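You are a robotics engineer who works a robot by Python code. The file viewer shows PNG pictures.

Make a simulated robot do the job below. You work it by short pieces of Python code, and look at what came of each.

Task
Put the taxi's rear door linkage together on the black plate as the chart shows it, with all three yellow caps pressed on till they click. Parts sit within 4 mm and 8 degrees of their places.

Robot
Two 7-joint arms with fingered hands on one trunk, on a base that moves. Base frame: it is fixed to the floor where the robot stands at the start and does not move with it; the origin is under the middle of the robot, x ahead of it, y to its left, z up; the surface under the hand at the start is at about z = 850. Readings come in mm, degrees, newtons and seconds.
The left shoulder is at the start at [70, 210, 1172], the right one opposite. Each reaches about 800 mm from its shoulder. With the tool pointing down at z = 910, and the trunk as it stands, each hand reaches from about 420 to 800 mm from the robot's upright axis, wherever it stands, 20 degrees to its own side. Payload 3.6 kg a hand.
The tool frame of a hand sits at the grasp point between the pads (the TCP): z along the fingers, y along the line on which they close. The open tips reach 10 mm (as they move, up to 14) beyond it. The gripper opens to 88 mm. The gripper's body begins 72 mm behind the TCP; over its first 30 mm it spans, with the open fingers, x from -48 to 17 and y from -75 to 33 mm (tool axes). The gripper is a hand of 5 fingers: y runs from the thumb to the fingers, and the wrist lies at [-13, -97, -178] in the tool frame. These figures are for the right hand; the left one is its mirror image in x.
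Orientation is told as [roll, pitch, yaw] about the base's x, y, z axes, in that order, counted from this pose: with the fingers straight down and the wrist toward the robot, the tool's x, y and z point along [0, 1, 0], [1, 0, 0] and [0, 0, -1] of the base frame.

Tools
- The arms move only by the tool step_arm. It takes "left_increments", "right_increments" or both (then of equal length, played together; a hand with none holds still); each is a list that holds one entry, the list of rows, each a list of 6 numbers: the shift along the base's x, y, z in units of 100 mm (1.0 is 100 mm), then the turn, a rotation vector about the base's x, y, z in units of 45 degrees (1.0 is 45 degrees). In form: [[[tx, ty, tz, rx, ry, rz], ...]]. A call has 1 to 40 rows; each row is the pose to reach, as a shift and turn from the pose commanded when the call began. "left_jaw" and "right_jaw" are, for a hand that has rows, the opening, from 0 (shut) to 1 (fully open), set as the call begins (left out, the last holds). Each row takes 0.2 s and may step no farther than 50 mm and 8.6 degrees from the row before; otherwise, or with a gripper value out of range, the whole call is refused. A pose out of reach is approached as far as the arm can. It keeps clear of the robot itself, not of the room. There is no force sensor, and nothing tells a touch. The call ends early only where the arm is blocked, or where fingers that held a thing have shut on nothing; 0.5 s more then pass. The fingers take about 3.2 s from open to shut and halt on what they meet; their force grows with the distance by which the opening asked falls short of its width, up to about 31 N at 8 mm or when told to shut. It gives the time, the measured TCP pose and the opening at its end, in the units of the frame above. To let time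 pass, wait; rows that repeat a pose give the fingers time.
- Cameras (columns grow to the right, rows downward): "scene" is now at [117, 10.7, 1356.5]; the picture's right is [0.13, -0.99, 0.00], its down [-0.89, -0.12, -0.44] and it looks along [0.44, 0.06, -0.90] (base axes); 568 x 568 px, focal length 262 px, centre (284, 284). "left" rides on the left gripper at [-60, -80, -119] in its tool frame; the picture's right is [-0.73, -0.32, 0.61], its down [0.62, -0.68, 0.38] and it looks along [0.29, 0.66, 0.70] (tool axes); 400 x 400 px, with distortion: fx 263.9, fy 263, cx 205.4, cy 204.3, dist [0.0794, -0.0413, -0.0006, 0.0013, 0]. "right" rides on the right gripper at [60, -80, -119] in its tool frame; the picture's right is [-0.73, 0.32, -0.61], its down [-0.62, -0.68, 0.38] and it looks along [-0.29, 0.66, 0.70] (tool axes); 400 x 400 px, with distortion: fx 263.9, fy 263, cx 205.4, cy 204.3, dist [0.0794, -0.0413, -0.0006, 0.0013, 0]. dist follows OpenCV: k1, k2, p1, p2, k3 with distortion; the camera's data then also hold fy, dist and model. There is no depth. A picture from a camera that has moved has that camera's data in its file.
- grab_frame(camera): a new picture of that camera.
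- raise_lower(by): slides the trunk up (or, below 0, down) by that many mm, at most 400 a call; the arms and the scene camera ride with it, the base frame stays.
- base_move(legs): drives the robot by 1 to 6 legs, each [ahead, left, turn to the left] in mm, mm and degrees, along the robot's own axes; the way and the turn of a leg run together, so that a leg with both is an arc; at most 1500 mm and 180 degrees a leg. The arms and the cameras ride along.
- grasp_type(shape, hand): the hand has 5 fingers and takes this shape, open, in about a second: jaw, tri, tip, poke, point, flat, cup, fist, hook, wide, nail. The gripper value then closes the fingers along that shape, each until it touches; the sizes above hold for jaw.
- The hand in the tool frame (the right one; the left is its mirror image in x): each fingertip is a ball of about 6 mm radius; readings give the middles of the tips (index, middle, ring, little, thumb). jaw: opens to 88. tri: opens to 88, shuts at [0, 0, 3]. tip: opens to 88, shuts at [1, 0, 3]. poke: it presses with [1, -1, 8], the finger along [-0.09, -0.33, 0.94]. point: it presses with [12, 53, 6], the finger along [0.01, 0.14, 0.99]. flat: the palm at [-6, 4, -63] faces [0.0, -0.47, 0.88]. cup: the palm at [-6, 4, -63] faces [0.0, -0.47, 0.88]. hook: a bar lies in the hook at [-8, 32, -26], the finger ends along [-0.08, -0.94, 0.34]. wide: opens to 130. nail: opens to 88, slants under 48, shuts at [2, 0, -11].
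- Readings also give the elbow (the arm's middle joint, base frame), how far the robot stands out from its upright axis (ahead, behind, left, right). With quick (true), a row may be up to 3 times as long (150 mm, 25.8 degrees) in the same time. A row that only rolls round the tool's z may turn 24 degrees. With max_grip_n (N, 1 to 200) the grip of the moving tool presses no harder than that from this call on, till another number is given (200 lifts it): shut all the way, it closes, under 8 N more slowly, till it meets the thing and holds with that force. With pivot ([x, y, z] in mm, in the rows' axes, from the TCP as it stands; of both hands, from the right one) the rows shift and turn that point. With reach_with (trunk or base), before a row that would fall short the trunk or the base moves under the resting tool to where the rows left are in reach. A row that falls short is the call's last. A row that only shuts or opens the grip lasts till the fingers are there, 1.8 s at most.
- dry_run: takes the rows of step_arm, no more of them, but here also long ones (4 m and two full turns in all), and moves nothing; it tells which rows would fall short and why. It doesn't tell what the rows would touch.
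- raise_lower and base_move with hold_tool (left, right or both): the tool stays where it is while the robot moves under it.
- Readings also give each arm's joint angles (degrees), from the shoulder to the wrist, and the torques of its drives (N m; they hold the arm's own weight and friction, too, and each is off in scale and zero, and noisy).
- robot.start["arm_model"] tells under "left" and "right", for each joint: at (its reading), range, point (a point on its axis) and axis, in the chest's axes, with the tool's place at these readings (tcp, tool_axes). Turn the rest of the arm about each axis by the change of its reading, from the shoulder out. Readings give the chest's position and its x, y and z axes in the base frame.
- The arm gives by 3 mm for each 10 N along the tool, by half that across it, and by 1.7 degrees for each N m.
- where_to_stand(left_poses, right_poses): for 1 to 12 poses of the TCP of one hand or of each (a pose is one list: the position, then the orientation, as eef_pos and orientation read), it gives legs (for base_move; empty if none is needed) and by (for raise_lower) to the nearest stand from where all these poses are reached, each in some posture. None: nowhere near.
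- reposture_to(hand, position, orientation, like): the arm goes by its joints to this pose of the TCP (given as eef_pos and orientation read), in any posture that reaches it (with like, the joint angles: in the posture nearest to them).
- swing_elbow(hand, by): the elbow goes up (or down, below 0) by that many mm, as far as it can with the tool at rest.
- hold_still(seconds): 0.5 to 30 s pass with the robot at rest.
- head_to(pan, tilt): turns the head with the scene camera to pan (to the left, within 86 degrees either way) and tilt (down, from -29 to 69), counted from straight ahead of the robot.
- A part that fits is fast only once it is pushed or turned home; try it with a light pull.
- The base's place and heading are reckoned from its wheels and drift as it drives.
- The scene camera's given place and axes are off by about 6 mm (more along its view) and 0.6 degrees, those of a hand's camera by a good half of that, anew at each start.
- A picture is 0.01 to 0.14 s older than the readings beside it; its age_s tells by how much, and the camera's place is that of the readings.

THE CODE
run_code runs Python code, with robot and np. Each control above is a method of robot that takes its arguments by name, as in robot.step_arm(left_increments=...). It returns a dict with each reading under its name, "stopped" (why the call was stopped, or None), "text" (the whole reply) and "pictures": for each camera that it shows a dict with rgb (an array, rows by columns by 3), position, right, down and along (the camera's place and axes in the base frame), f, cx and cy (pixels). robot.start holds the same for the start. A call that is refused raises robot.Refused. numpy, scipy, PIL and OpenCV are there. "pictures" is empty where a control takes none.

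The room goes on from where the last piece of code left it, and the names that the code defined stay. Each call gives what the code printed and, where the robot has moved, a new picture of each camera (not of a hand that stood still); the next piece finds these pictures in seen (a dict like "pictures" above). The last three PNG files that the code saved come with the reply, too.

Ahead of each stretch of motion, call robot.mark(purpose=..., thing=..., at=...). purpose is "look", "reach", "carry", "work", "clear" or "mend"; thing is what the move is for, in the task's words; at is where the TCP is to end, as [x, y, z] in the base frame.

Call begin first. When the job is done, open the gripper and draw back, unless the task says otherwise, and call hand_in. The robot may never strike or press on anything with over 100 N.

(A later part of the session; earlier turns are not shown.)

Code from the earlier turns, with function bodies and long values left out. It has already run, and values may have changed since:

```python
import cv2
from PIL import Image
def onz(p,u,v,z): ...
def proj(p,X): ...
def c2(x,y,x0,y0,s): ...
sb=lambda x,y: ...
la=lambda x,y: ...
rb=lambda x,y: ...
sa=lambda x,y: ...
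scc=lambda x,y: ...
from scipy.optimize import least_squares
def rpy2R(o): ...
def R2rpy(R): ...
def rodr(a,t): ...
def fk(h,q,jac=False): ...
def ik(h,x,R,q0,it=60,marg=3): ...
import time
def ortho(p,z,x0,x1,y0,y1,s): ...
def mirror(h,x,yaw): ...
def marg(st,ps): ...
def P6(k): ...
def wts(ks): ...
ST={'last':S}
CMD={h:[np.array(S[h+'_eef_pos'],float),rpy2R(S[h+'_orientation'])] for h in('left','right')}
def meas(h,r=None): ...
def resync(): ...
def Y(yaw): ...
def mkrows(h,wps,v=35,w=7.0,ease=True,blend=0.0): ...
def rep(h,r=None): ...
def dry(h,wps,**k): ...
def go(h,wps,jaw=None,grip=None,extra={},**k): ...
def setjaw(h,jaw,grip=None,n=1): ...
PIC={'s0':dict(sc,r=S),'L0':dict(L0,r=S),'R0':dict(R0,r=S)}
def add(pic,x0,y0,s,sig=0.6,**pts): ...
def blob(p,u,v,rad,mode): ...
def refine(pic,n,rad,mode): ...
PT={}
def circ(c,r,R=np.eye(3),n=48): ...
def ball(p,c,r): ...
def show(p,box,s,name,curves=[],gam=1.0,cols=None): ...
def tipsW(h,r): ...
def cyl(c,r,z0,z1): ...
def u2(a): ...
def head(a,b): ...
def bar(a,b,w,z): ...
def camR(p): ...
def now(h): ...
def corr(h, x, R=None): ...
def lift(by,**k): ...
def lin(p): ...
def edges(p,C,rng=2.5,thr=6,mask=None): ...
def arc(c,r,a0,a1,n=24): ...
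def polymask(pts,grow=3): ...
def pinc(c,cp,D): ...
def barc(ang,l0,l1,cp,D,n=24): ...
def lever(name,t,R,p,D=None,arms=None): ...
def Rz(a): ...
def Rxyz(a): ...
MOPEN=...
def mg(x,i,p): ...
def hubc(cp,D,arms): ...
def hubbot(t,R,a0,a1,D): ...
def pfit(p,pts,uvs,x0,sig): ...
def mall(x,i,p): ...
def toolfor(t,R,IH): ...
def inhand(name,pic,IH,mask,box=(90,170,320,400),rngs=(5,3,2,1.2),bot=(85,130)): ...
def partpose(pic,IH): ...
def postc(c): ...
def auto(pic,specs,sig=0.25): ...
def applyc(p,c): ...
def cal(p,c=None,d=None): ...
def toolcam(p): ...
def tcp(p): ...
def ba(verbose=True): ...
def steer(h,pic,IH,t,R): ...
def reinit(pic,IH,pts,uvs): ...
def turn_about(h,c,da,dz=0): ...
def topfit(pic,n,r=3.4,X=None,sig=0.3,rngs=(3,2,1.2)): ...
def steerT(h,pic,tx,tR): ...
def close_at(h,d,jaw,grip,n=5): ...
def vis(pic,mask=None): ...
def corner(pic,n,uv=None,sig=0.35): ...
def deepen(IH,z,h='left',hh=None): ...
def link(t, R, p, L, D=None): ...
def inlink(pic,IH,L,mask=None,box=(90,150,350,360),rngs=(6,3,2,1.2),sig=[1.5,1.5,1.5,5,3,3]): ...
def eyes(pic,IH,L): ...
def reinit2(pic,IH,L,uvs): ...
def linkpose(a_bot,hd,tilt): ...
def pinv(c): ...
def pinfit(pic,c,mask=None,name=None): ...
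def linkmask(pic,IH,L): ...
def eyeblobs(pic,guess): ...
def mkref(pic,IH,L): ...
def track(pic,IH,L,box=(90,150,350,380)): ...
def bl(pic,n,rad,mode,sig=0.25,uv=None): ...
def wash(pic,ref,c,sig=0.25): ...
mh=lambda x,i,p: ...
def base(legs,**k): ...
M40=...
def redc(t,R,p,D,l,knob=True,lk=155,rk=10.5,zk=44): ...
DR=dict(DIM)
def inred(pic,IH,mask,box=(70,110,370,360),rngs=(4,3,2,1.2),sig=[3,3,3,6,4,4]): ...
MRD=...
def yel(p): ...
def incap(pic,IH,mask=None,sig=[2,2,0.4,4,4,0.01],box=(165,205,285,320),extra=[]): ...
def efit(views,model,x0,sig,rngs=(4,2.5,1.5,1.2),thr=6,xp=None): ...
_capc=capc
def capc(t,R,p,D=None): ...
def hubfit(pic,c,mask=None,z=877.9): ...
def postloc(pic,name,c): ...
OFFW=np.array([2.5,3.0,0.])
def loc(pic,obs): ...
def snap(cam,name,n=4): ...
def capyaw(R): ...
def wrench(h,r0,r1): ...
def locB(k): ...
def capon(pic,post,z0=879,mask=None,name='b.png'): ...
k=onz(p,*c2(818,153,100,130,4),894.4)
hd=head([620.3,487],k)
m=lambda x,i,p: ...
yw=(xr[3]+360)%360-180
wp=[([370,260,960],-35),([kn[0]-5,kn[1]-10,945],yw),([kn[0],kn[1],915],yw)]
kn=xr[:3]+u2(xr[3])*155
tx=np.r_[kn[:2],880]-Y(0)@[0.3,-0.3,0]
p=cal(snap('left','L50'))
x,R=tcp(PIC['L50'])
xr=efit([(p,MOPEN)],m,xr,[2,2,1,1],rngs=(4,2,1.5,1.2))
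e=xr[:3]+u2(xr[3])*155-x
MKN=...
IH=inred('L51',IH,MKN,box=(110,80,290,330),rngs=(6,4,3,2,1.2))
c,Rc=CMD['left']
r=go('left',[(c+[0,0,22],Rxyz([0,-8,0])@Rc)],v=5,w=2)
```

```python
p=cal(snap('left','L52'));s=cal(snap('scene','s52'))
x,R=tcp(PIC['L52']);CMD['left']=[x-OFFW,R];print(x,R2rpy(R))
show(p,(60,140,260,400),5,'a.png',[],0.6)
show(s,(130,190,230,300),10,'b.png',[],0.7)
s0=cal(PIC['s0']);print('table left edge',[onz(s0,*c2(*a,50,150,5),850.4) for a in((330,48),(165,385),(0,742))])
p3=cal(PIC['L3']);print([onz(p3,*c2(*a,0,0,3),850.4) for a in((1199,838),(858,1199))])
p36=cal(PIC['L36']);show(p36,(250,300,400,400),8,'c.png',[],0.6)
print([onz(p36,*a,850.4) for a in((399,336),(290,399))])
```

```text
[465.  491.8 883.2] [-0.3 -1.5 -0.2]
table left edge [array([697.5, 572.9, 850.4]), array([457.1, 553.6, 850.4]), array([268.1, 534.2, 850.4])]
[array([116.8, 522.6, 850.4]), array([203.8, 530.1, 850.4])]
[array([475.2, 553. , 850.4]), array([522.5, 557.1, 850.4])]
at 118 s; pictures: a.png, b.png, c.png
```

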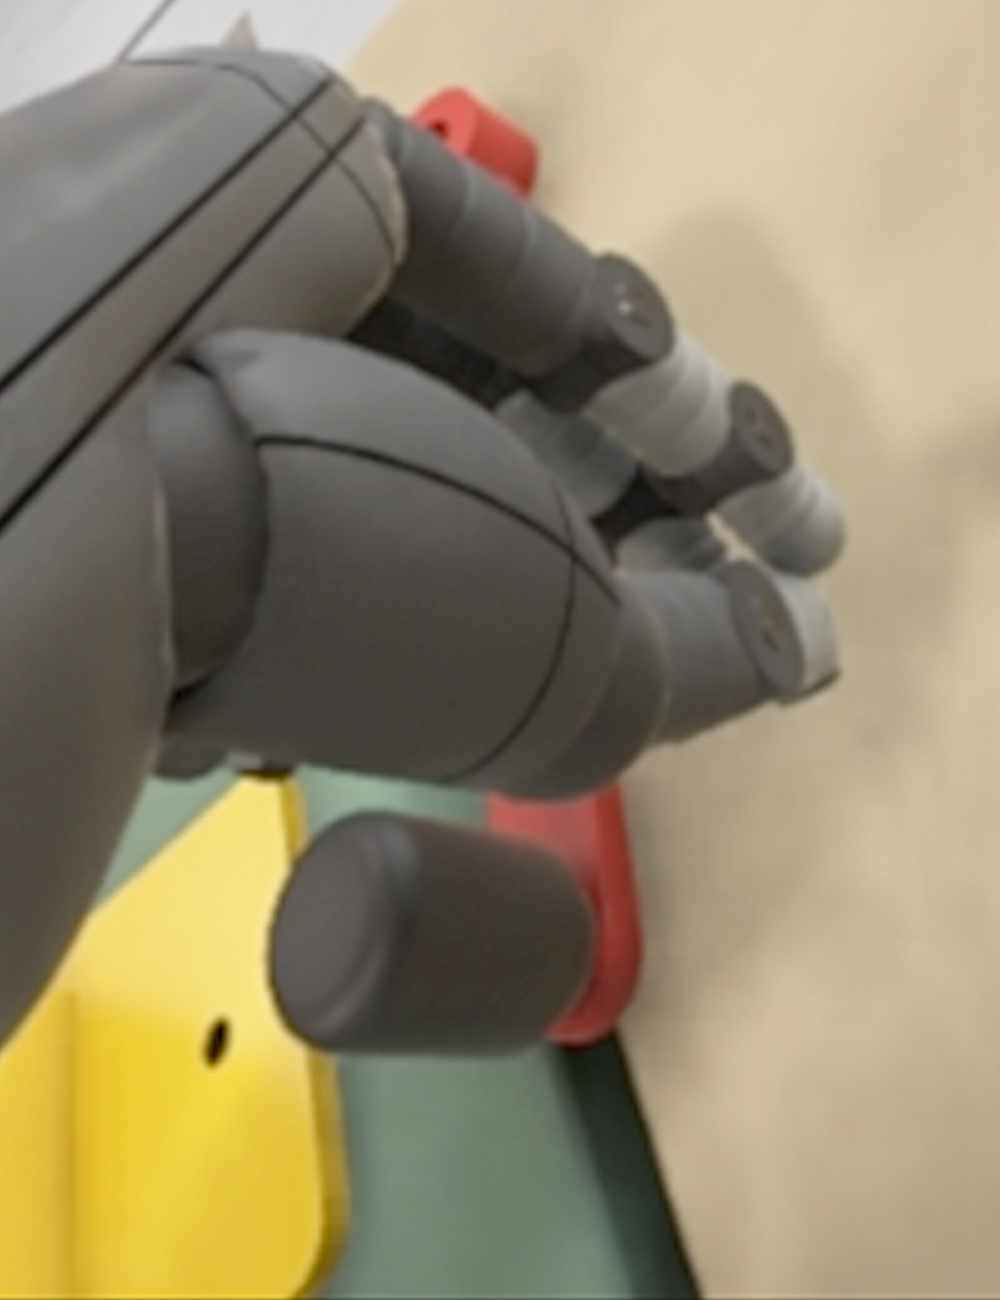

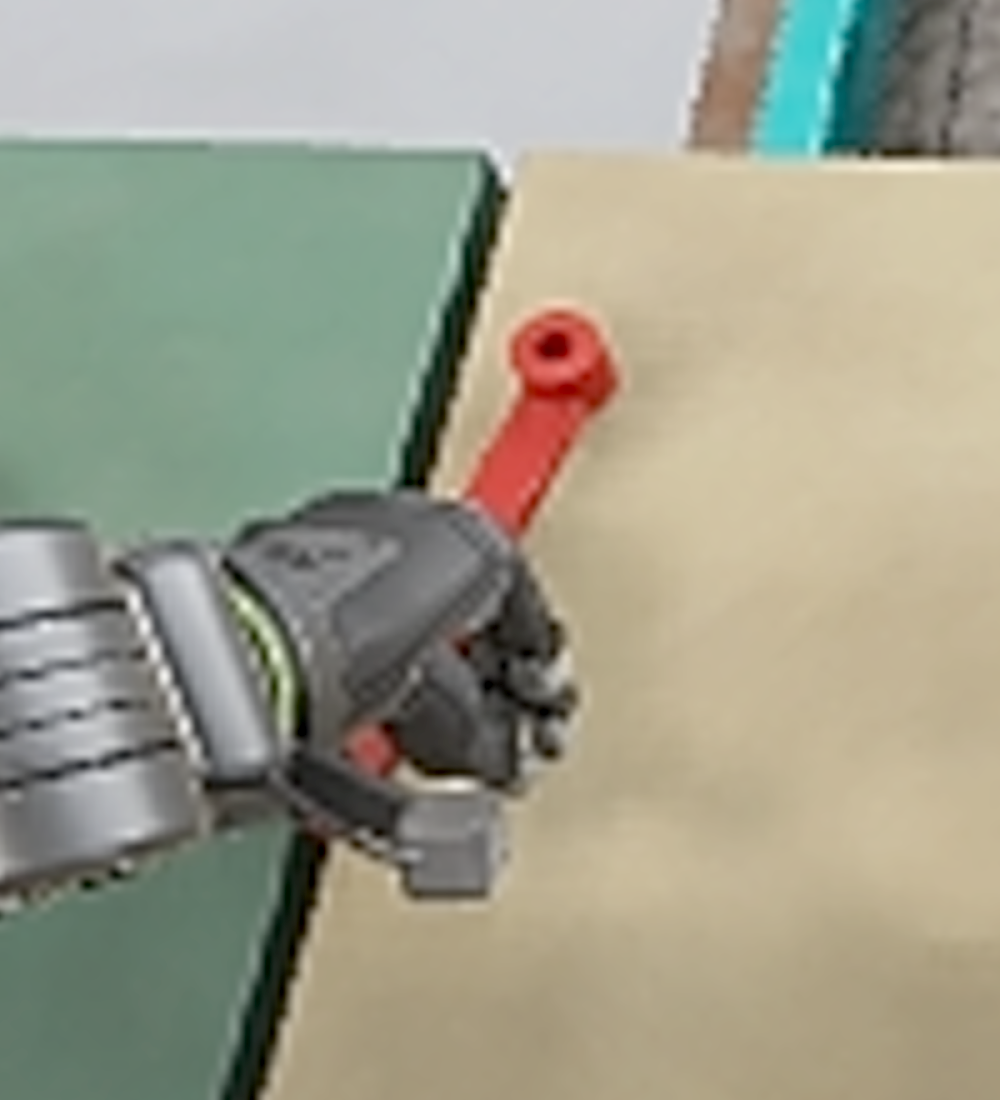

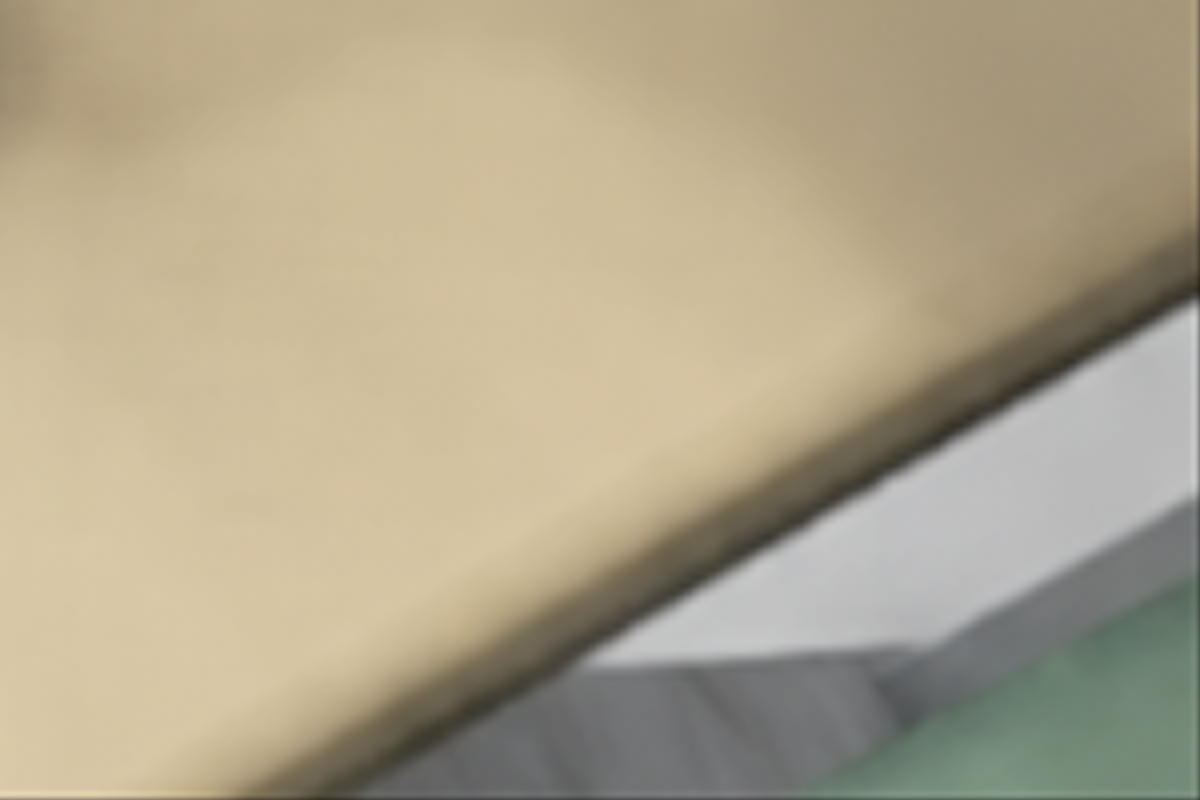

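```python
k=onz(p,*c2(330,940,60,140,5),894.4);hb=onz(s,*c2(553,344,130,190,10),868.3);print(k,hb,head(k,hb))
yw=head(k,hb)+3
robot.mark(purpose='mend',thing='red lever',at=[float(k[0]-OFFW[0]),float(k[1]-OFFW[1]),881])
c=CMD['left'][0];tgt=np.r_[k[:2]-OFFW[:2]+[0.3,-2.5],912]
wp=[([c[0],c[1]+6,914],None),(tgt+[0,0,3],yw),(tgt,yw)]
dry('left',wp+[(tgt-[0,0,32],yw)],v=16,blend=0.8)
r=go('left',wp,v=16,blend=0.8,jaw=42,grip=14)
time.sleep(0.6)
p=cal(snap('left','L53'));print(tcp(PIC['L53'])[0],r['left_fingertips'])
xr=efit([(p,MOPEN)],m,np.r_[k[:2]+u2(head(k,hb))[:2]*155,851.5,head(hb,k)],[3,3,1,2],rngs=(6,4,2,1.5,1.2))
show(p,(130,100,310,340),5,'a.png',m(xr,0,p),0.7)
```

```text
[455.8 552.4 894.4] [612.4 531.2 868.3] -7.703332145898749
10 rows: every row is in reach
left fingertips at the last pose, as now bent (base frame): [[459.0, 538.0, 877.0], [460.0, 552.0, 878.0], [450.0, 567.0, 927.0], [450.0, 577.0, 933.0], [450.0, 546.0, 878.0]]
t 120.4 stopped None | left [452.5 544.9 911.1] [-0.1 -0.2 -4.4] cmd [453.9 545.6 912. ] [ 0.   0.  -4.7] w 41.8
   q [ 23.4  83.2 -60.9 110.1  33.5 -28.4  53.8] tq [4.25, 9.93, 4.31, 1.2, -0.15, 0.29, -0.08] elb [ 132.4  664.6 1254.2] chest [  27.8  155.8 1304.6]
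[455.4 550.5 911.5] [[-8.2, 27.3, 3.7], [7.0, 27.4, 3.4], [21.7, -5.9, -46.0], [31.1, -6.4, -53.4], [0.1, -28.0, 3.1]]
fit [611.0, 531.26, 851.84, 171.92] sd [0.25, 0.1, 0.21, 0.06] n 196 med 0.18
at 120 s; pictures: scene, left, a.png
```

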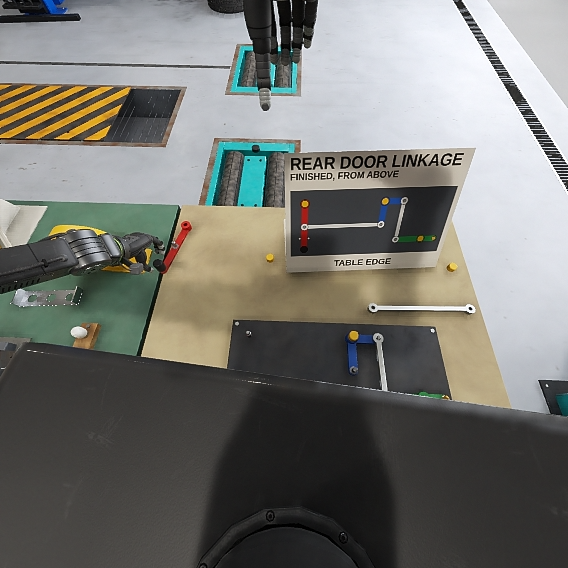

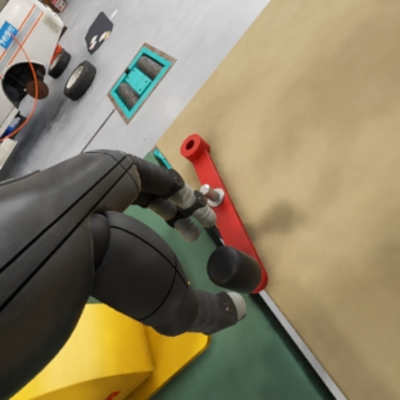

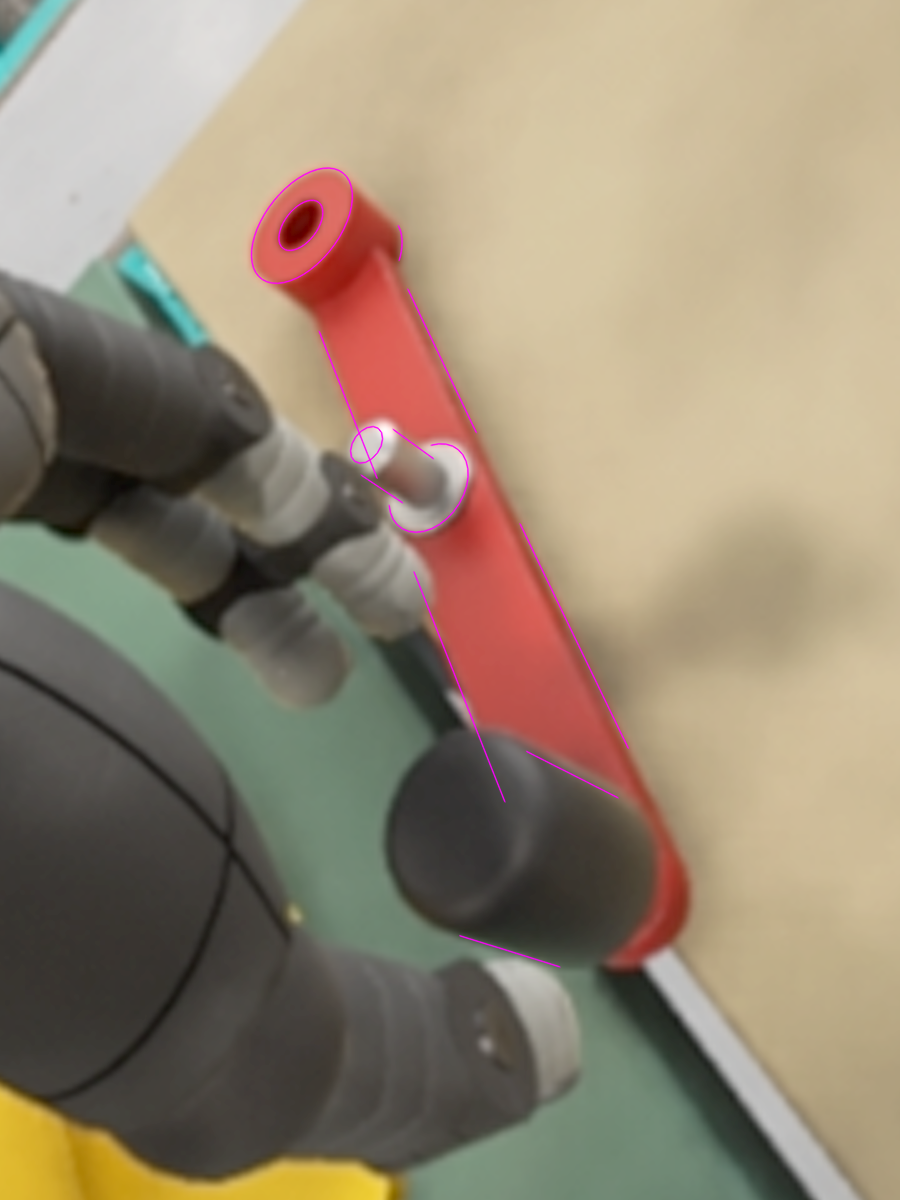

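```python
KD=dict(r=12.0,h=36.0,b=3.0);LK=155.0
def redc2(t,R,p,lk=None,K=None):
    lk=lk or LK;K=K or KD
    C=redc(t,R,p,DR,74.9,knob=False,lk=145)
    return C+_capc(t+R@[lk,0,7.2],R,p,K)
vs=[('L35',M40,[617.66,491.75,850,182.25]),('L36',M40,[617.6,491.1,849.8,182.3]),('L49',MOPEN,[620.1,494.4,852,179.94]),('L50',MOPEN,[620.66,492.45,852.3,179.96]),('L53',MOPEN,list(xr))]
mk_=lambda x,i,p:redc2(x[4+4*i:7+4*i],Rz(x[7+4*i]),p,x[0],dict(r=x[1],h=x[2],b=x[3]))
xk=efit([(cal(PIC[a]),b) for a,b,c in vs],mk_,np.r_[155,12,36,3,np.concatenate([c for a,b,c in vs])],[2,.5,2,1]+[2,2,1,1]*5,rngs=(3,2,1.2))
LK=xk[0];KD=dict(r=xk[1],h=xk[2],b=xk[3]);xr=xk[-4:]
kn=xr[:3]+u2(xr[3])*LK;yw=-5.0
tx=np.r_[kn[:2],881]-Y(yw)@[0.0,0.0,0]
r=go('left',[steerT('left','L53',tx+[0,0,22],yw),steerT('left','L53',tx,yw)],v=8)
time.sleep(0.4)
p=cal(snap('left','L54'));x,R=tcp(PIC['L54'])
m=lambda x,i,p:redc2(x[:3],Rz(x[3]),p)
xr=efit([(p,MOPEN)],m,xr,[2,2,1,1],rngs=(4,2,1.5,1.2));print('knob in tool',R.T@(xr[:3]+u2(xr[3])*LK-x),r['left_fingertips'])
show(p,(130,100,310,340),5,'a.png',m(xr,0,p),0.7)
```

```text
fit [154.77, 12.69, 37.62, 3.92, 617.98, 491.61, 849.6, 182.3, 618.03, 490.81, 849.41, 182.35, 620.6, 494.55, 851.64, 180.0, 620.91, 492.52, 852.15, 179.99, 611.62, 531.39, 851.35, 171.96] sd [0.1, 0.04, 0.36, 0.55, 0.1, 0.09, 0.14, 0.04, 0.1, 0.08, 0.09, 0.04, 0.2, 0.1, 0.19, 0.04, 0.3, 0.11, 0.19, 0.06, 0.22, 0.09, 0.19, 0.05] n 1064 med 0.17
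t 122.0 stopped None | left [456.6 548.9 882.6] [ 0.1  0.2 -5.3] cmd [456.8 548.1 881.5] [ 0.1  0.2 -5.3] w 41.8
   q [ 22.2  79.1 -61.6 104.6  32.1 -26.   51.8] tq [3.86, 10.35, 4.28, 1.83, -0.23, 0.28, 0.04] elb [ 141.9  662.5 1229.9] chest [  27.9  155.9 1304.6]
fit [611.04, 531.29, 849.87, 171.99] sd [0.15, 0.08, 0.13, 0.05] n 197 med 0.17
knob in tool [-0.2 -0.5 30.7] [[-8.2, 27.3, 3.7], [7.0, 27.4, 3.4], [21.7, -5.9, -46.0], [31.1, -6.4, -53.4], [0.1, -28.0, 3.1]]
at 122 s; pictures: scene, left, a.png
```

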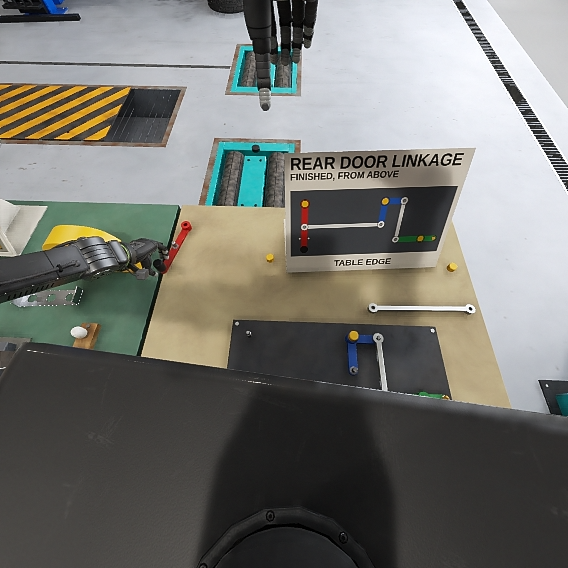

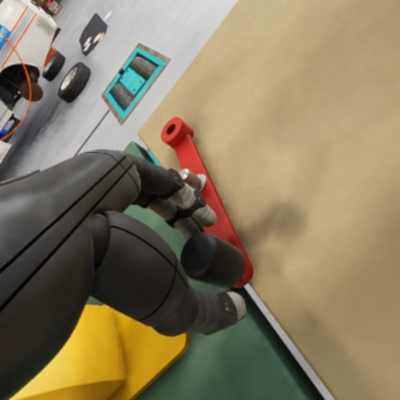

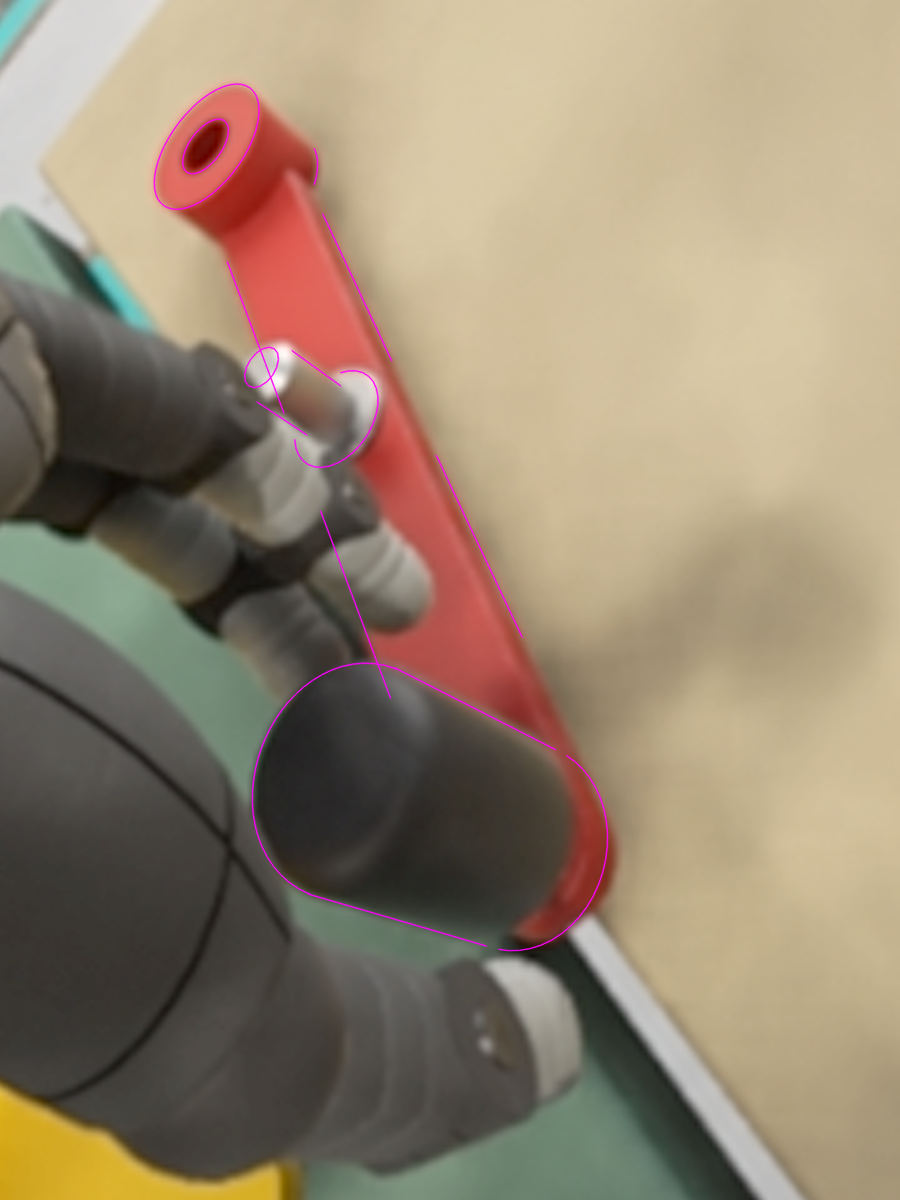

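```python
def redc2(t,R,p,lk=None,K=None):
    return redc(t,R,p,DR,74.9,knob=False,lk=145)+_capc(t+R@[LK,0,16],R,p,dict(KD,h=KD['h']-8.8))[1:]
def inred(pic,IH,mask,box=(110,80,290,330),rngs=(4,3,2,1.2),sig=[1.5,1.5,1,5,5,5],extra=[]):
    q=toolcam(PIC[pic]);g=np.array([LK,0,28.])
    def pose(x): R=IH[1]@Rxyz(x[3:]);return x[:3]-R@g,R
    m=lambda x,i,p:redc2(*pose(x),p)
    x=efit([(q,mask)],m,np.r_[IH[0]+IH[1]@g,0,0,0],sig,rngs=rngs,thr=5);xs,Rs=tcp(PIC[pic])
    show(q,box,5,'a.png',m(x,0,q)+[(c-xs)@Rs for c in extra],0.7)
    return list(pose(x))
def hubpx(pic,uv,rad=30):
    im=PIC[pic]['rgb'].astype(float);red=(im[...,0]-im[...,1])/(im[...,0]+im[...,1]+20)>0.25
    u,v=int(uv[0]),int(uv[1]);g=im[...,0].astype(np.float32)
    sc_=(cv2.GaussianBlur(g,(0,0),5)-cv2.GaussianBlur(g,(0,0),1.8))*(cv2.blur(red.astype(np.float32),(11,11))>0.9)
    sub=sc_[max(0,v-rad):v+rad,max(0,u-rad):u+rad];j,i=np.unravel_index(sub.argmax(),sub.shape)
    return blob(PIC[pic],max(0,u-rad)+i,max(0,v-rad)+j,8,'d')[:2]
def trackred(pic,IH,**k):
    q=toolcam(PIC[pic]);g=np.array([LK,0,28.]);G=IH[0]+IH[1]@g;hb=np.array([0,0,DR['hh']])
    uv=hubpx(pic,proj(q,IH[0]+IH[1]@hb)[0])
    x=least_squares(lambda x:proj(q,G+IH[1]@Rxyz([0,x[0],x[1]])@(hb-g))[0]-uv,[0,0]).x;print('pre',x)
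    R=IH[1]@Rxyz([0,x[0],x[1]]);return inred(pic,[G-R@g,R],MKN,rngs=(3,2,1.2),**k)
xr=efit([(p,MOPEN)],m,xr,[2,2,1,1],rngs=(2,1.5,1.2));print('knob in tool',R.T@(xr[:3]+u2(xr[3])*LK-x))
IH=[R.T@(xr[:3]-x),R.T@Rz(xr[3])]
r=setjaw('left',0,grip=14)
time.sleep(0.5)
snap('left','L55')
MKN=polymask([(0,183),(40,170),(88,150),(125,152),(178,178),(208,202),(224,225),(222,238),(190,232),(181,250),(186,268),(230,268),(237,290),(228,303),(190,320),(165,327),(92,297),(60,352),(0,400)],1)
IH=trackred('L55',IH);partpose('L55',IH)
```

```text
fit [611.11, 531.3, 849.81, 171.97] sd [0.18, 0.08, 0.14, 0.05] n 186 med 0.17
knob in tool [-0.1 -0.4 30.8]
t 124.0 stopped None | left [456.4 548.9 882.5] [ 0.1  0.2 -5.3] cmd [456.8 548.1 881.5] [ 0.1  0.2 -5.3] w 20.0
   q [ 22.2  79.1 -61.5 104.7  32.  -26.   51.9] tq [4.54, 10.13, 4.5, 1.91, -0.22, 0.43, -0.01] elb [ 141.9  662.5 1229.9] chest [  27.9  156.  1304.6]
   tips [[-6.8, 15.2, 2.2], [7.4, 15.3, 2.9], [20.9, -6.4, -51.1], [30.0, -7.2, -56.4], [-0.4, -14.9, 1.9]]
pre [ 0.3 -0.1]
fit [-0.2, 0.52, 2.32, -0.04, -0.41, 0.13] sd [0.32, 0.6, 0.64, 0.37, 0.14, 0.08] n 182 med 0.16
part [611.9 531.2 849.9] [ -0.1  -0.1 172. ]
at 124 s; pictures: scene, left, a.png
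```

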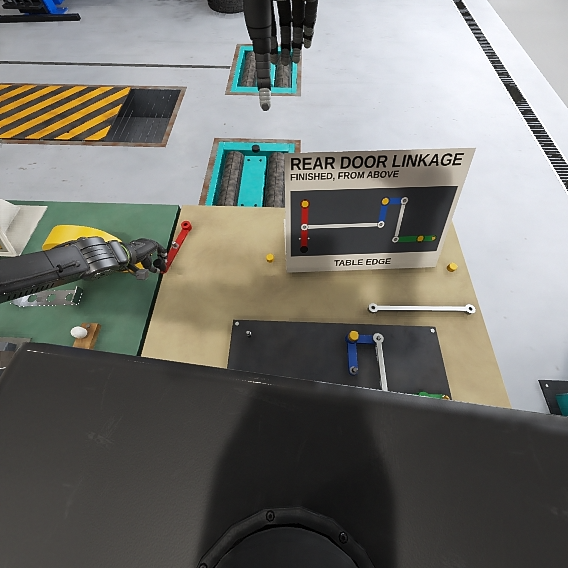

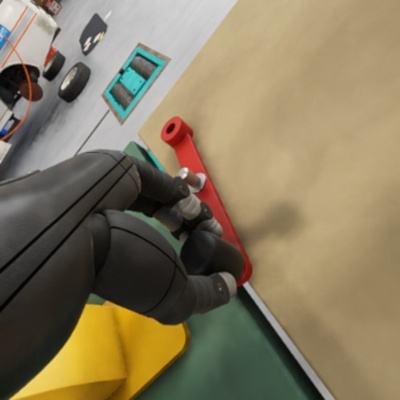

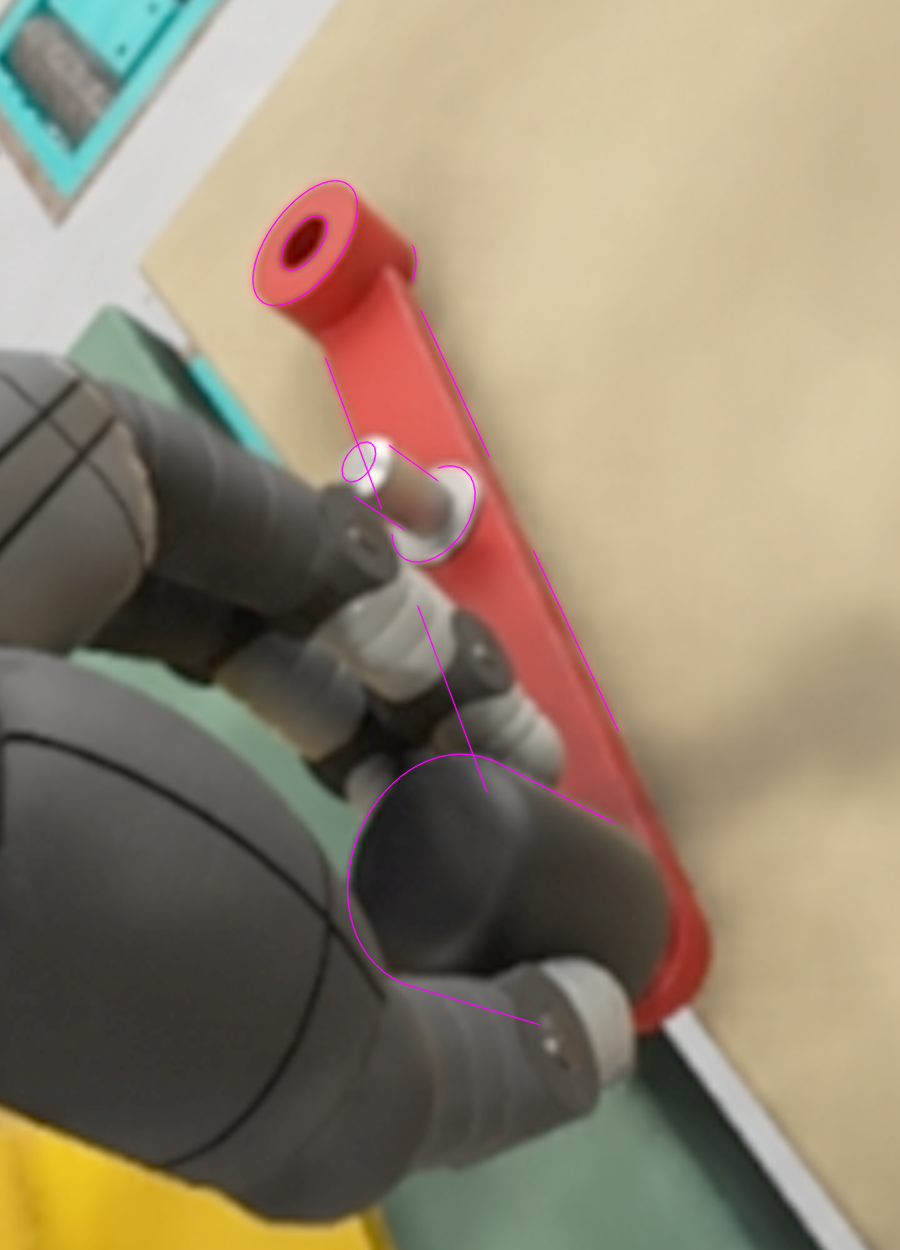

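```python
robot.mark(purpose='carry',thing='red lever',at=[148,263,891])
w=turn_about('left',np.array([611,531,0])-OFFW,13,20);w=(w[0],Rz(5)@Rxyz([0,-5,0])@Rz(-5)@w[1])
r=go('left',[w],v=8,w=2.8);print(r['left_fingertips'])
time.sleep(0.3)
snap('left','L56')
IH=trackred('L56',IH);partpose('L56',IH)
```

```text
t 126.1 stopped None | left [458.3 513.4 902.6] [-0.1 -4.9  7.6] cmd [455.9 513.4 901.5] [-0.2 -4.8  7.7] w 19.5
   q [ 15.2  77.  -54.5 115.6  10.9 -43.   79.6] tq [4.29, 10.29, 4.51, 3.34, -0.65, 0.19, 0.05] elb [ 138.   659.7 1219.8] chest [  28.1  155.9 1304.6]
[[-8.0, 16.1, 3.0], [8.3, 16.5, 4.6], [20.8, -3.8, -55.1], [30.8, -4.9, -59.7], [0.5, -15.8, 1.8]]
pre [-8.   0.9]
fit [0.17, 0.93, 2.37, -1.11, -0.11, -0.09] sd [0.33, 0.6, 0.68, 0.39, 0.13, 0.09] n 178 med 0.15
part [610.5 534.9 863.9] [  -1.1   -3.1 -174.3]
at 126 s; pictures: scene, left, a.png
```

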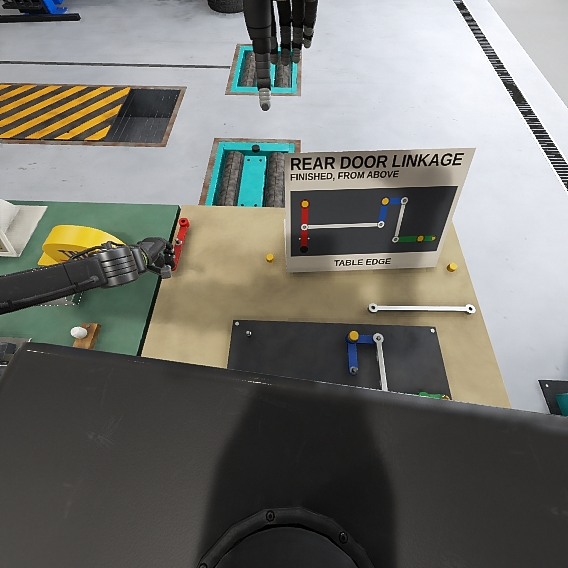

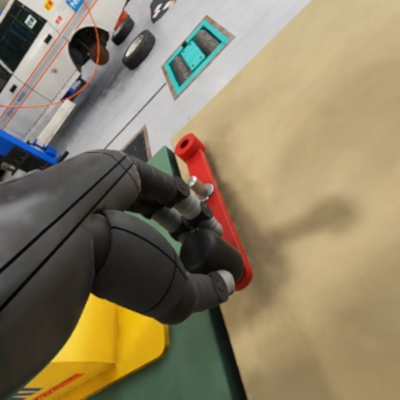

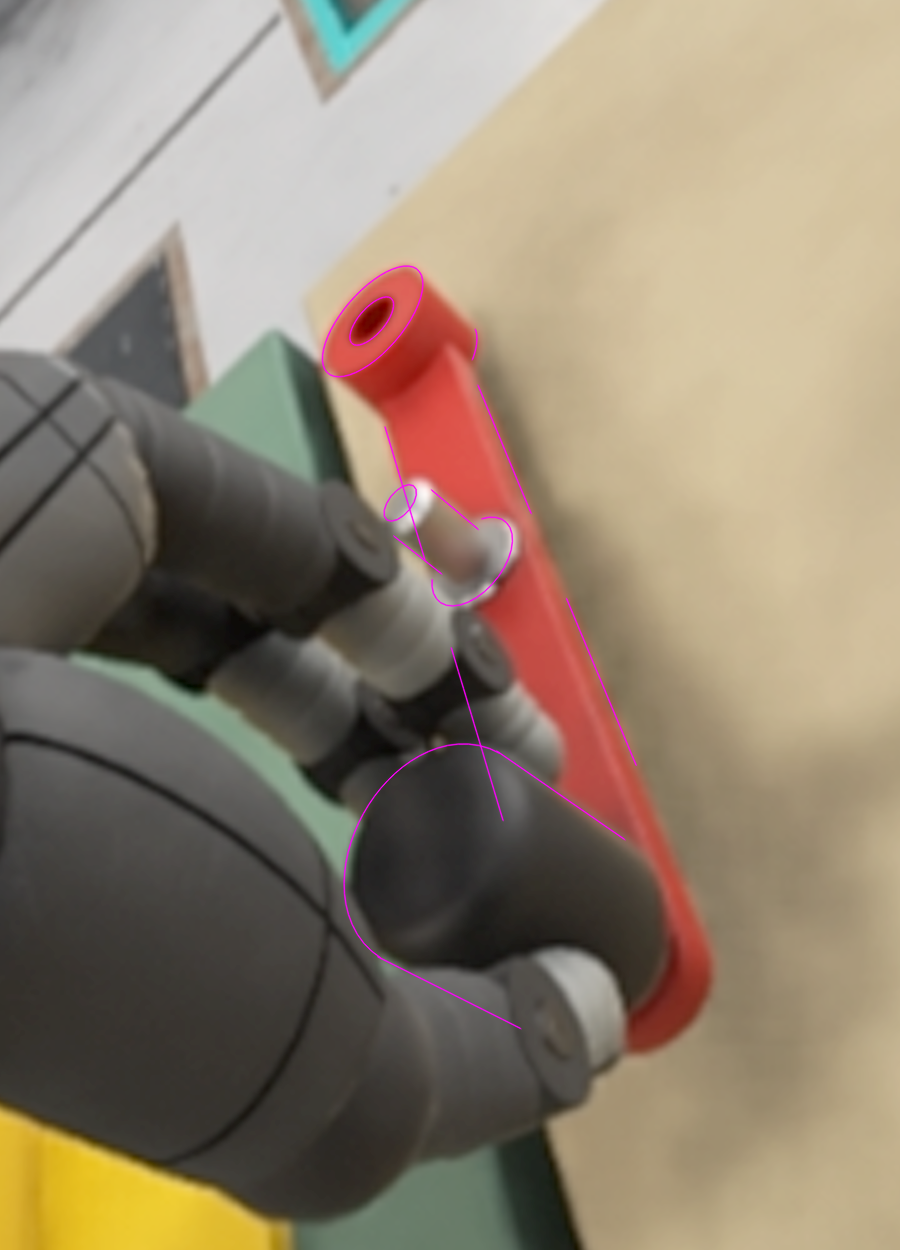

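```python
s=snap('scene','S60');l=snap('left','L60');r=snap('right','R60')
show(cal(s),(0,0,568,568),2,'a.png',[circ(PT[k],6) for k in('postA','postB','postC','cap1','cap2','l2a','l2b','st1','st2')],0.8)
show(cal(l),(0,0,400,400),2.5,'b.png',[],0.8)
show(cal(r),(0,0,400,400),2.5,'c.png',[],0.8)
print(ST['last']['text'])
```

```text
time_s: 126.1
left_eef_pos: [458.3, 513.4, 902.6]
left_orientation: [-0.1, -4.9, 7.6]
left_gripper_width: 19.5
left_shape: tri
left_fingertips: [[-8.0, 16.1, 3.0], [8.3, 16.5, 4.6], [20.8, -3.8, -55.1], [30.8, -4.9, -59.7], [0.5, -15.8, 1.8]]
left_joint angles: [15.2, 77.0, -54.5, 115.6, 10.9, -43.0, 79.6]
left_joint torques: [4.29, 10.29, 4.51, 3.34, -0.65, 0.19, 0.05]
left_elbow: [138.0, 659.7, 1219.8]
right_eef_pos: [494.1, 225.9, 1326.0]
right_orientation: [-0.2, 0.0, -0.3]
right_gripper_width: 87.8
right_shape: jaw
right_fingertips: [[4.6, 48.8, 2.1], [-8.3, 49.5, 2.5], [-22.9, 50.2, 0.2], [-35.8, 48.4, -16.0], [1.0, -50.2, 0.8]]
right_joint angles: [132.2, 8.4, -99.4, 94.5, -85.5, 81.1, -94.7]
right_joint torques: [11.23, 2.45, 4.78, -3.02, -0.62, 0.09, 0.04]
right_elbow: [323.5, -74.1, 1507.5]
left joints allow a turn about the tool's z of: [30.0, -40.0]
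trunk travel left (down, up): [-840.0, 100.0]
robot x, y, heading: [25.8, 156.4, -0.3]
stands out: [533.0, 267.0, 576.0, 280.0]
chest position: [28.1, 155.9, 1304.6]
chest axes: [[1.0, -0.0038, -0.0024], [0.0038, 1.0, -0.0017], [0.0024, 0.0017, 1.0]]
head pan, tilt: [7.5, 63.5]
at 126 s; pictures: a.png, b.png, c.png
```

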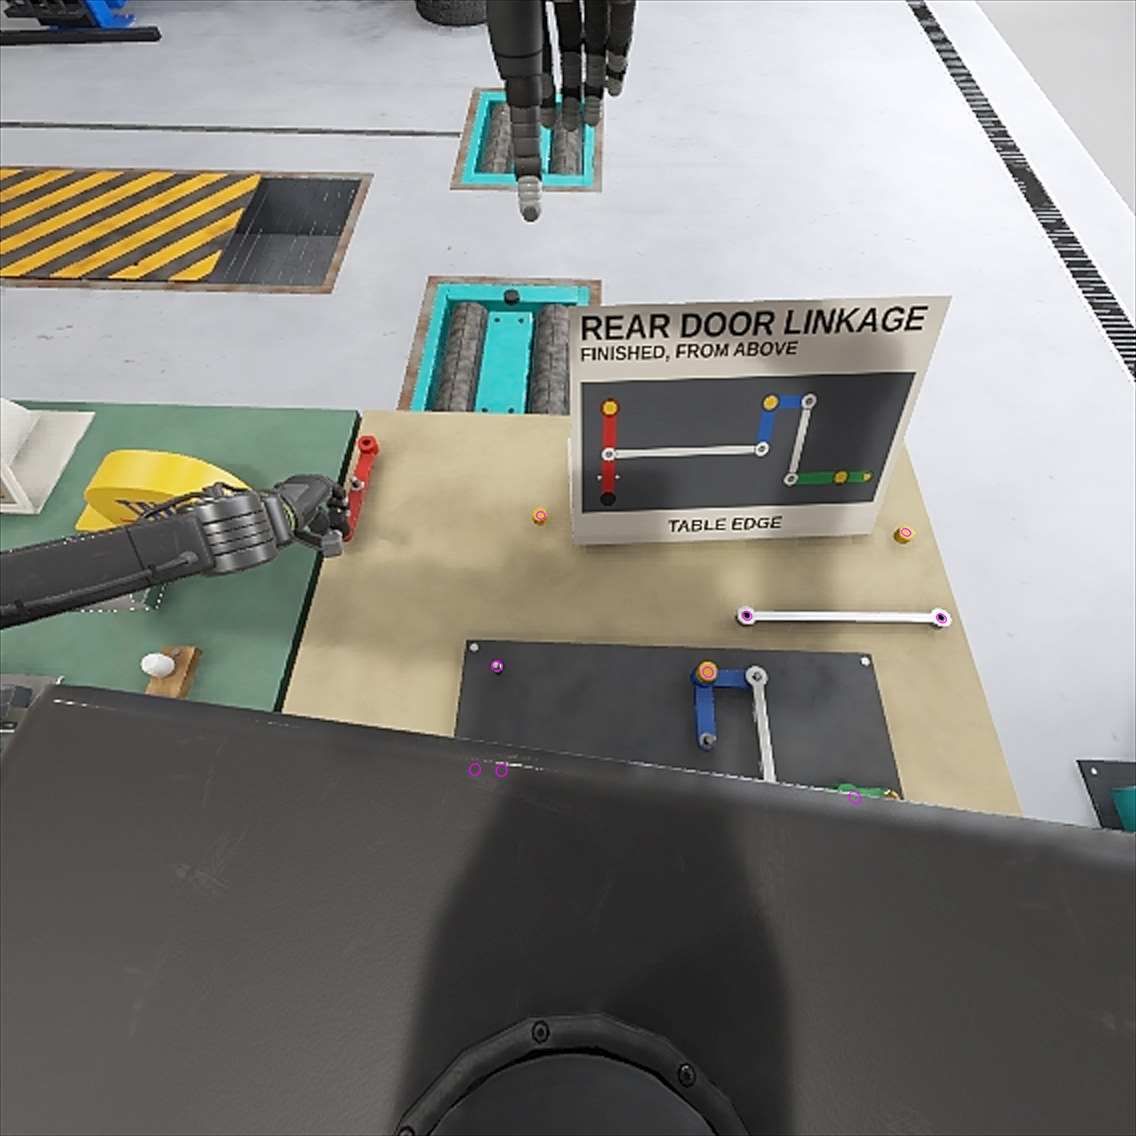

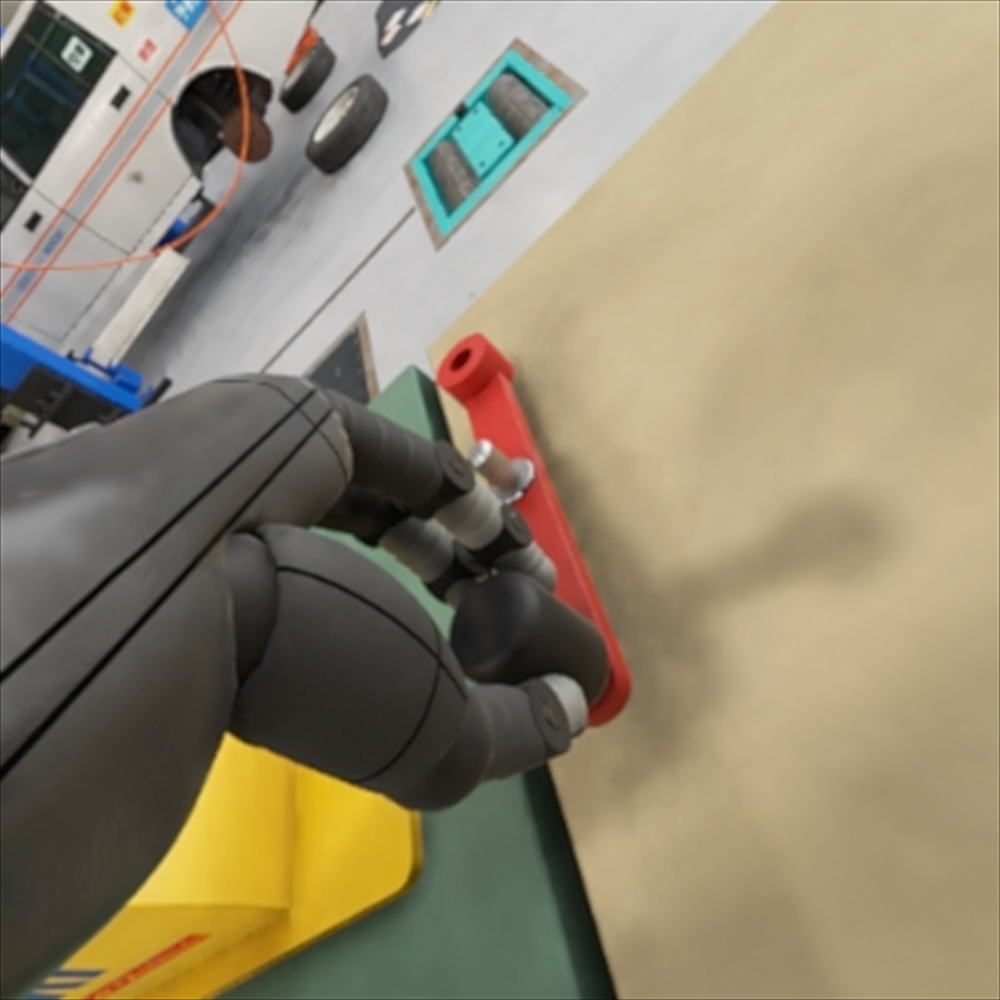

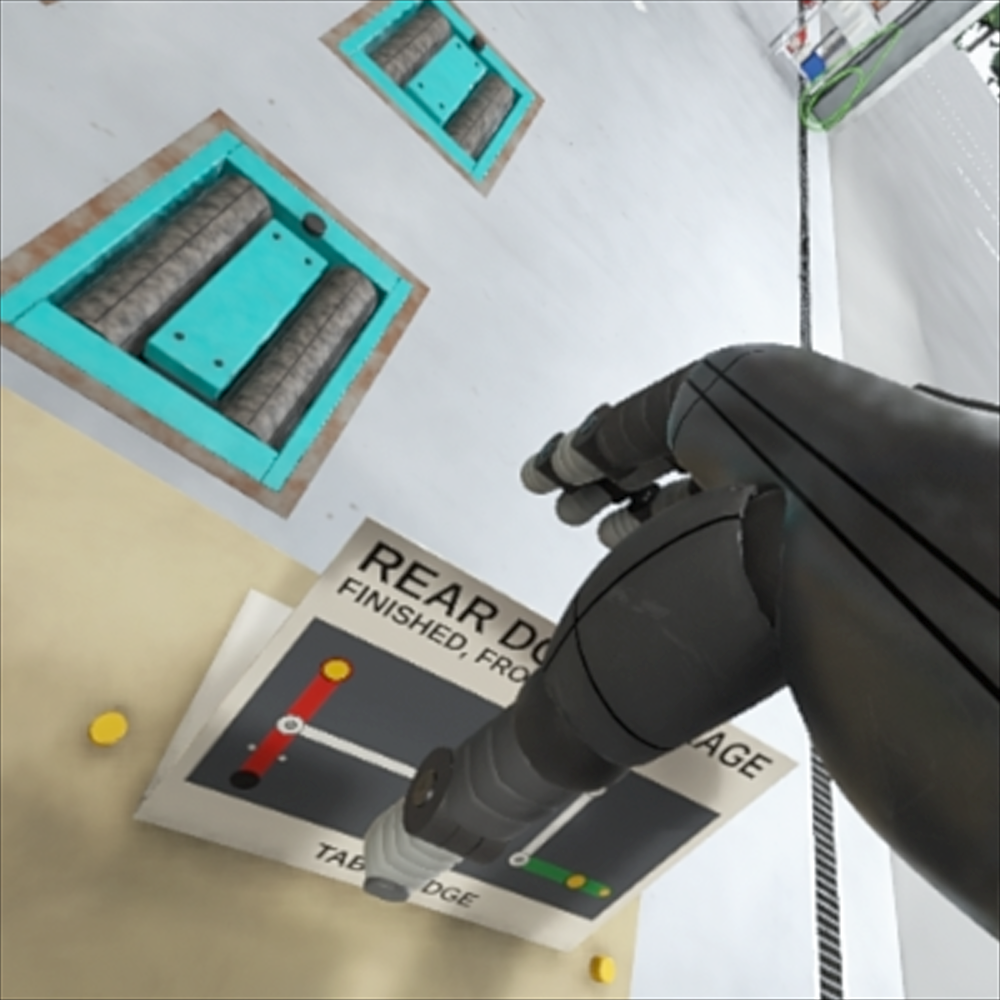

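```python
def ikw(h,st,x,R,q0):
    bx,by,th,cz=st;Rb=Rz(-th);v=Rb@(np.array(x,float)-[bx+2.3,by,cz]);return ik(h,v,Rb@R,q0,it=40)
qL=np.array(ST['last']['left_joint angles'])
print(ikw('left',(25.8,156.4,-0.3,1304.6),*meas('left'),qL)[:3])
tx,tR=toolfor([303,277.4,860.5],Rz(185.15),IH);print(tx,R2rpy(tR))
for st in [(-120,-20,0,1390),(-120,-50,0,1390),(-120,-35,0,1370),(-135,-35,0,1380),(-105,-35,0,1400)]:
    q=qL;out=[]
    for dz in(60,30,0):
        q,e,mg_,P=ikw('left',st,tx+[0,0,dz],tR,q);out.append((round(e,1),round(mg_,1)))
    print(st,out,q)
    print('   ',[round(marg(st,ps),1) for ps in [('left',531.3,260.5,861,8),('left',303,277.4,889,-40),('left',303,277.4,889,8),('left',415.4,-26.3,861,-20),('right',442.5,-275,861,24),('left',228.5,270.7,880,-20),('right',251.5,23.4,880,24),('right',209.9,-127.8,889,50),('right',567,-248,861,-20)]])
```

```text
(array([ 14.3,  76.5, -53.4, 114.7,  11.4, -42.6,  78.7]), np.float64(2.2553594121079076e-13), np.float64(29.252445920512002))
[147.6 263.2 890.7] [-1.3 -7.9  7.3]
(-120, -20, 0, 1390) [(np.float64(0.0), np.float64(12.2)), (np.float64(0.0), np.float64(18.5)), (np.float64(0.0), np.float64(25.1))] [-17.9  65.8 -53.9 118.9 -37.9 -52.4 107.6]
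    [0, np.float64(45.4), np.float64(29.7), np.float64(23.7), np.float64(44.0), np.float64(37.8), np.float64(24.6), np.float64(32.8), 0]
(-120, -50, 0, 1390) [(np.float64(0.0), np.float64(14.2)), (np.float64(0.0), np.float64(20.4)), (np.float64(0.0), np.float64(26.9))] [-16.2  70.7 -56.5 117.1 -39.7 -49.6 114.5]
    [0, np.float64(45.7), np.float64(32.1), np.float64(27.2), np.float64(43.3), np.float64(40.5), np.float64(22.8), np.float64(32.5), 0]
(-120, -35, 0, 1370) [(np.float64(0.0), np.float64(9.1)), (np.float64(0.0), np.float64(15.2)), (np.float64(0.0), np.float64(21.5))] [-15.6  71.9 -57.1 122.5 -37.  -53.3 111.3]
    [np.float64(25.7), np.float64(43.5), np.float64(27.5), np.float64(26.6), np.float64(40.0), np.float64(34.9), np.float64(20.6), np.float64(29.0), 0]
(-135, -35, 0, 1380) [(np.float64(0.0), np.float64(12.0)), (np.float64(0.0), np.float64(18.1)), (np.float64(0.0), np.float64(24.5))] [-15.   69.2 -54.6 119.5 -34.9 -50.9 108.5]
    [0, np.float64(43.0), np.float64(28.8), np.float64(25.0), np.float64(42.5), np.float64(38.9), np.float64(22.7), np.float64(31.8), 0]
(-105, -35, 0, 1400) [(np.float64(0.0), np.float64(14.4)), (np.float64(0.0), np.float64(20.8)), (np.float64(0.0), np.float64(27.5))] [-18.9  67.4 -55.9 116.5 -42.4 -51.2 113.6]
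    [np.float64(15.3), np.float64(48.5), np.float64(33.0), np.float64(25.7), np.float64(45.0), np.float64(39.4), np.float64(24.6), np.float64(33.3), 0]
at 126 s; pictures: none, as the robot has not moved
```

```python
robot.mark(purpose='carry',thing='red lever',at=[148,263,925])
lift(80)
snap('left','L61');IH=trackred('L61',IH);partpose('L61',IH)
```

```text
t 127.7 stopped None | left [456.9 512.1 981.4] [-0.1 -4.8  7.5] cmd [455.4 514.7 980.7] [-0.2 -4.8  7.7] w 19.3
   q [ 16.5  77.  -56.1 115.5  10.8 -43.   80. ] tq [4.89, 10.19, 4.78, 3.2, -0.52, 0.19, 0.07] elb [ 139.   657.3 1300.4] chest [  27.6  157.2 1383.8]
pre [-0.  -0.1]
fit [0.74, 1.35, 2.81, -0.14, 0.02, -0.13] sd [0.33, 0.58, 0.67, 0.39, 0.13, 0.08] n 181 med 0.21
part [612.8 534.5 941.2] [  -1.2   -3.2 -174.6]
at 128 s; pictures: scene, right, left, a.png
```

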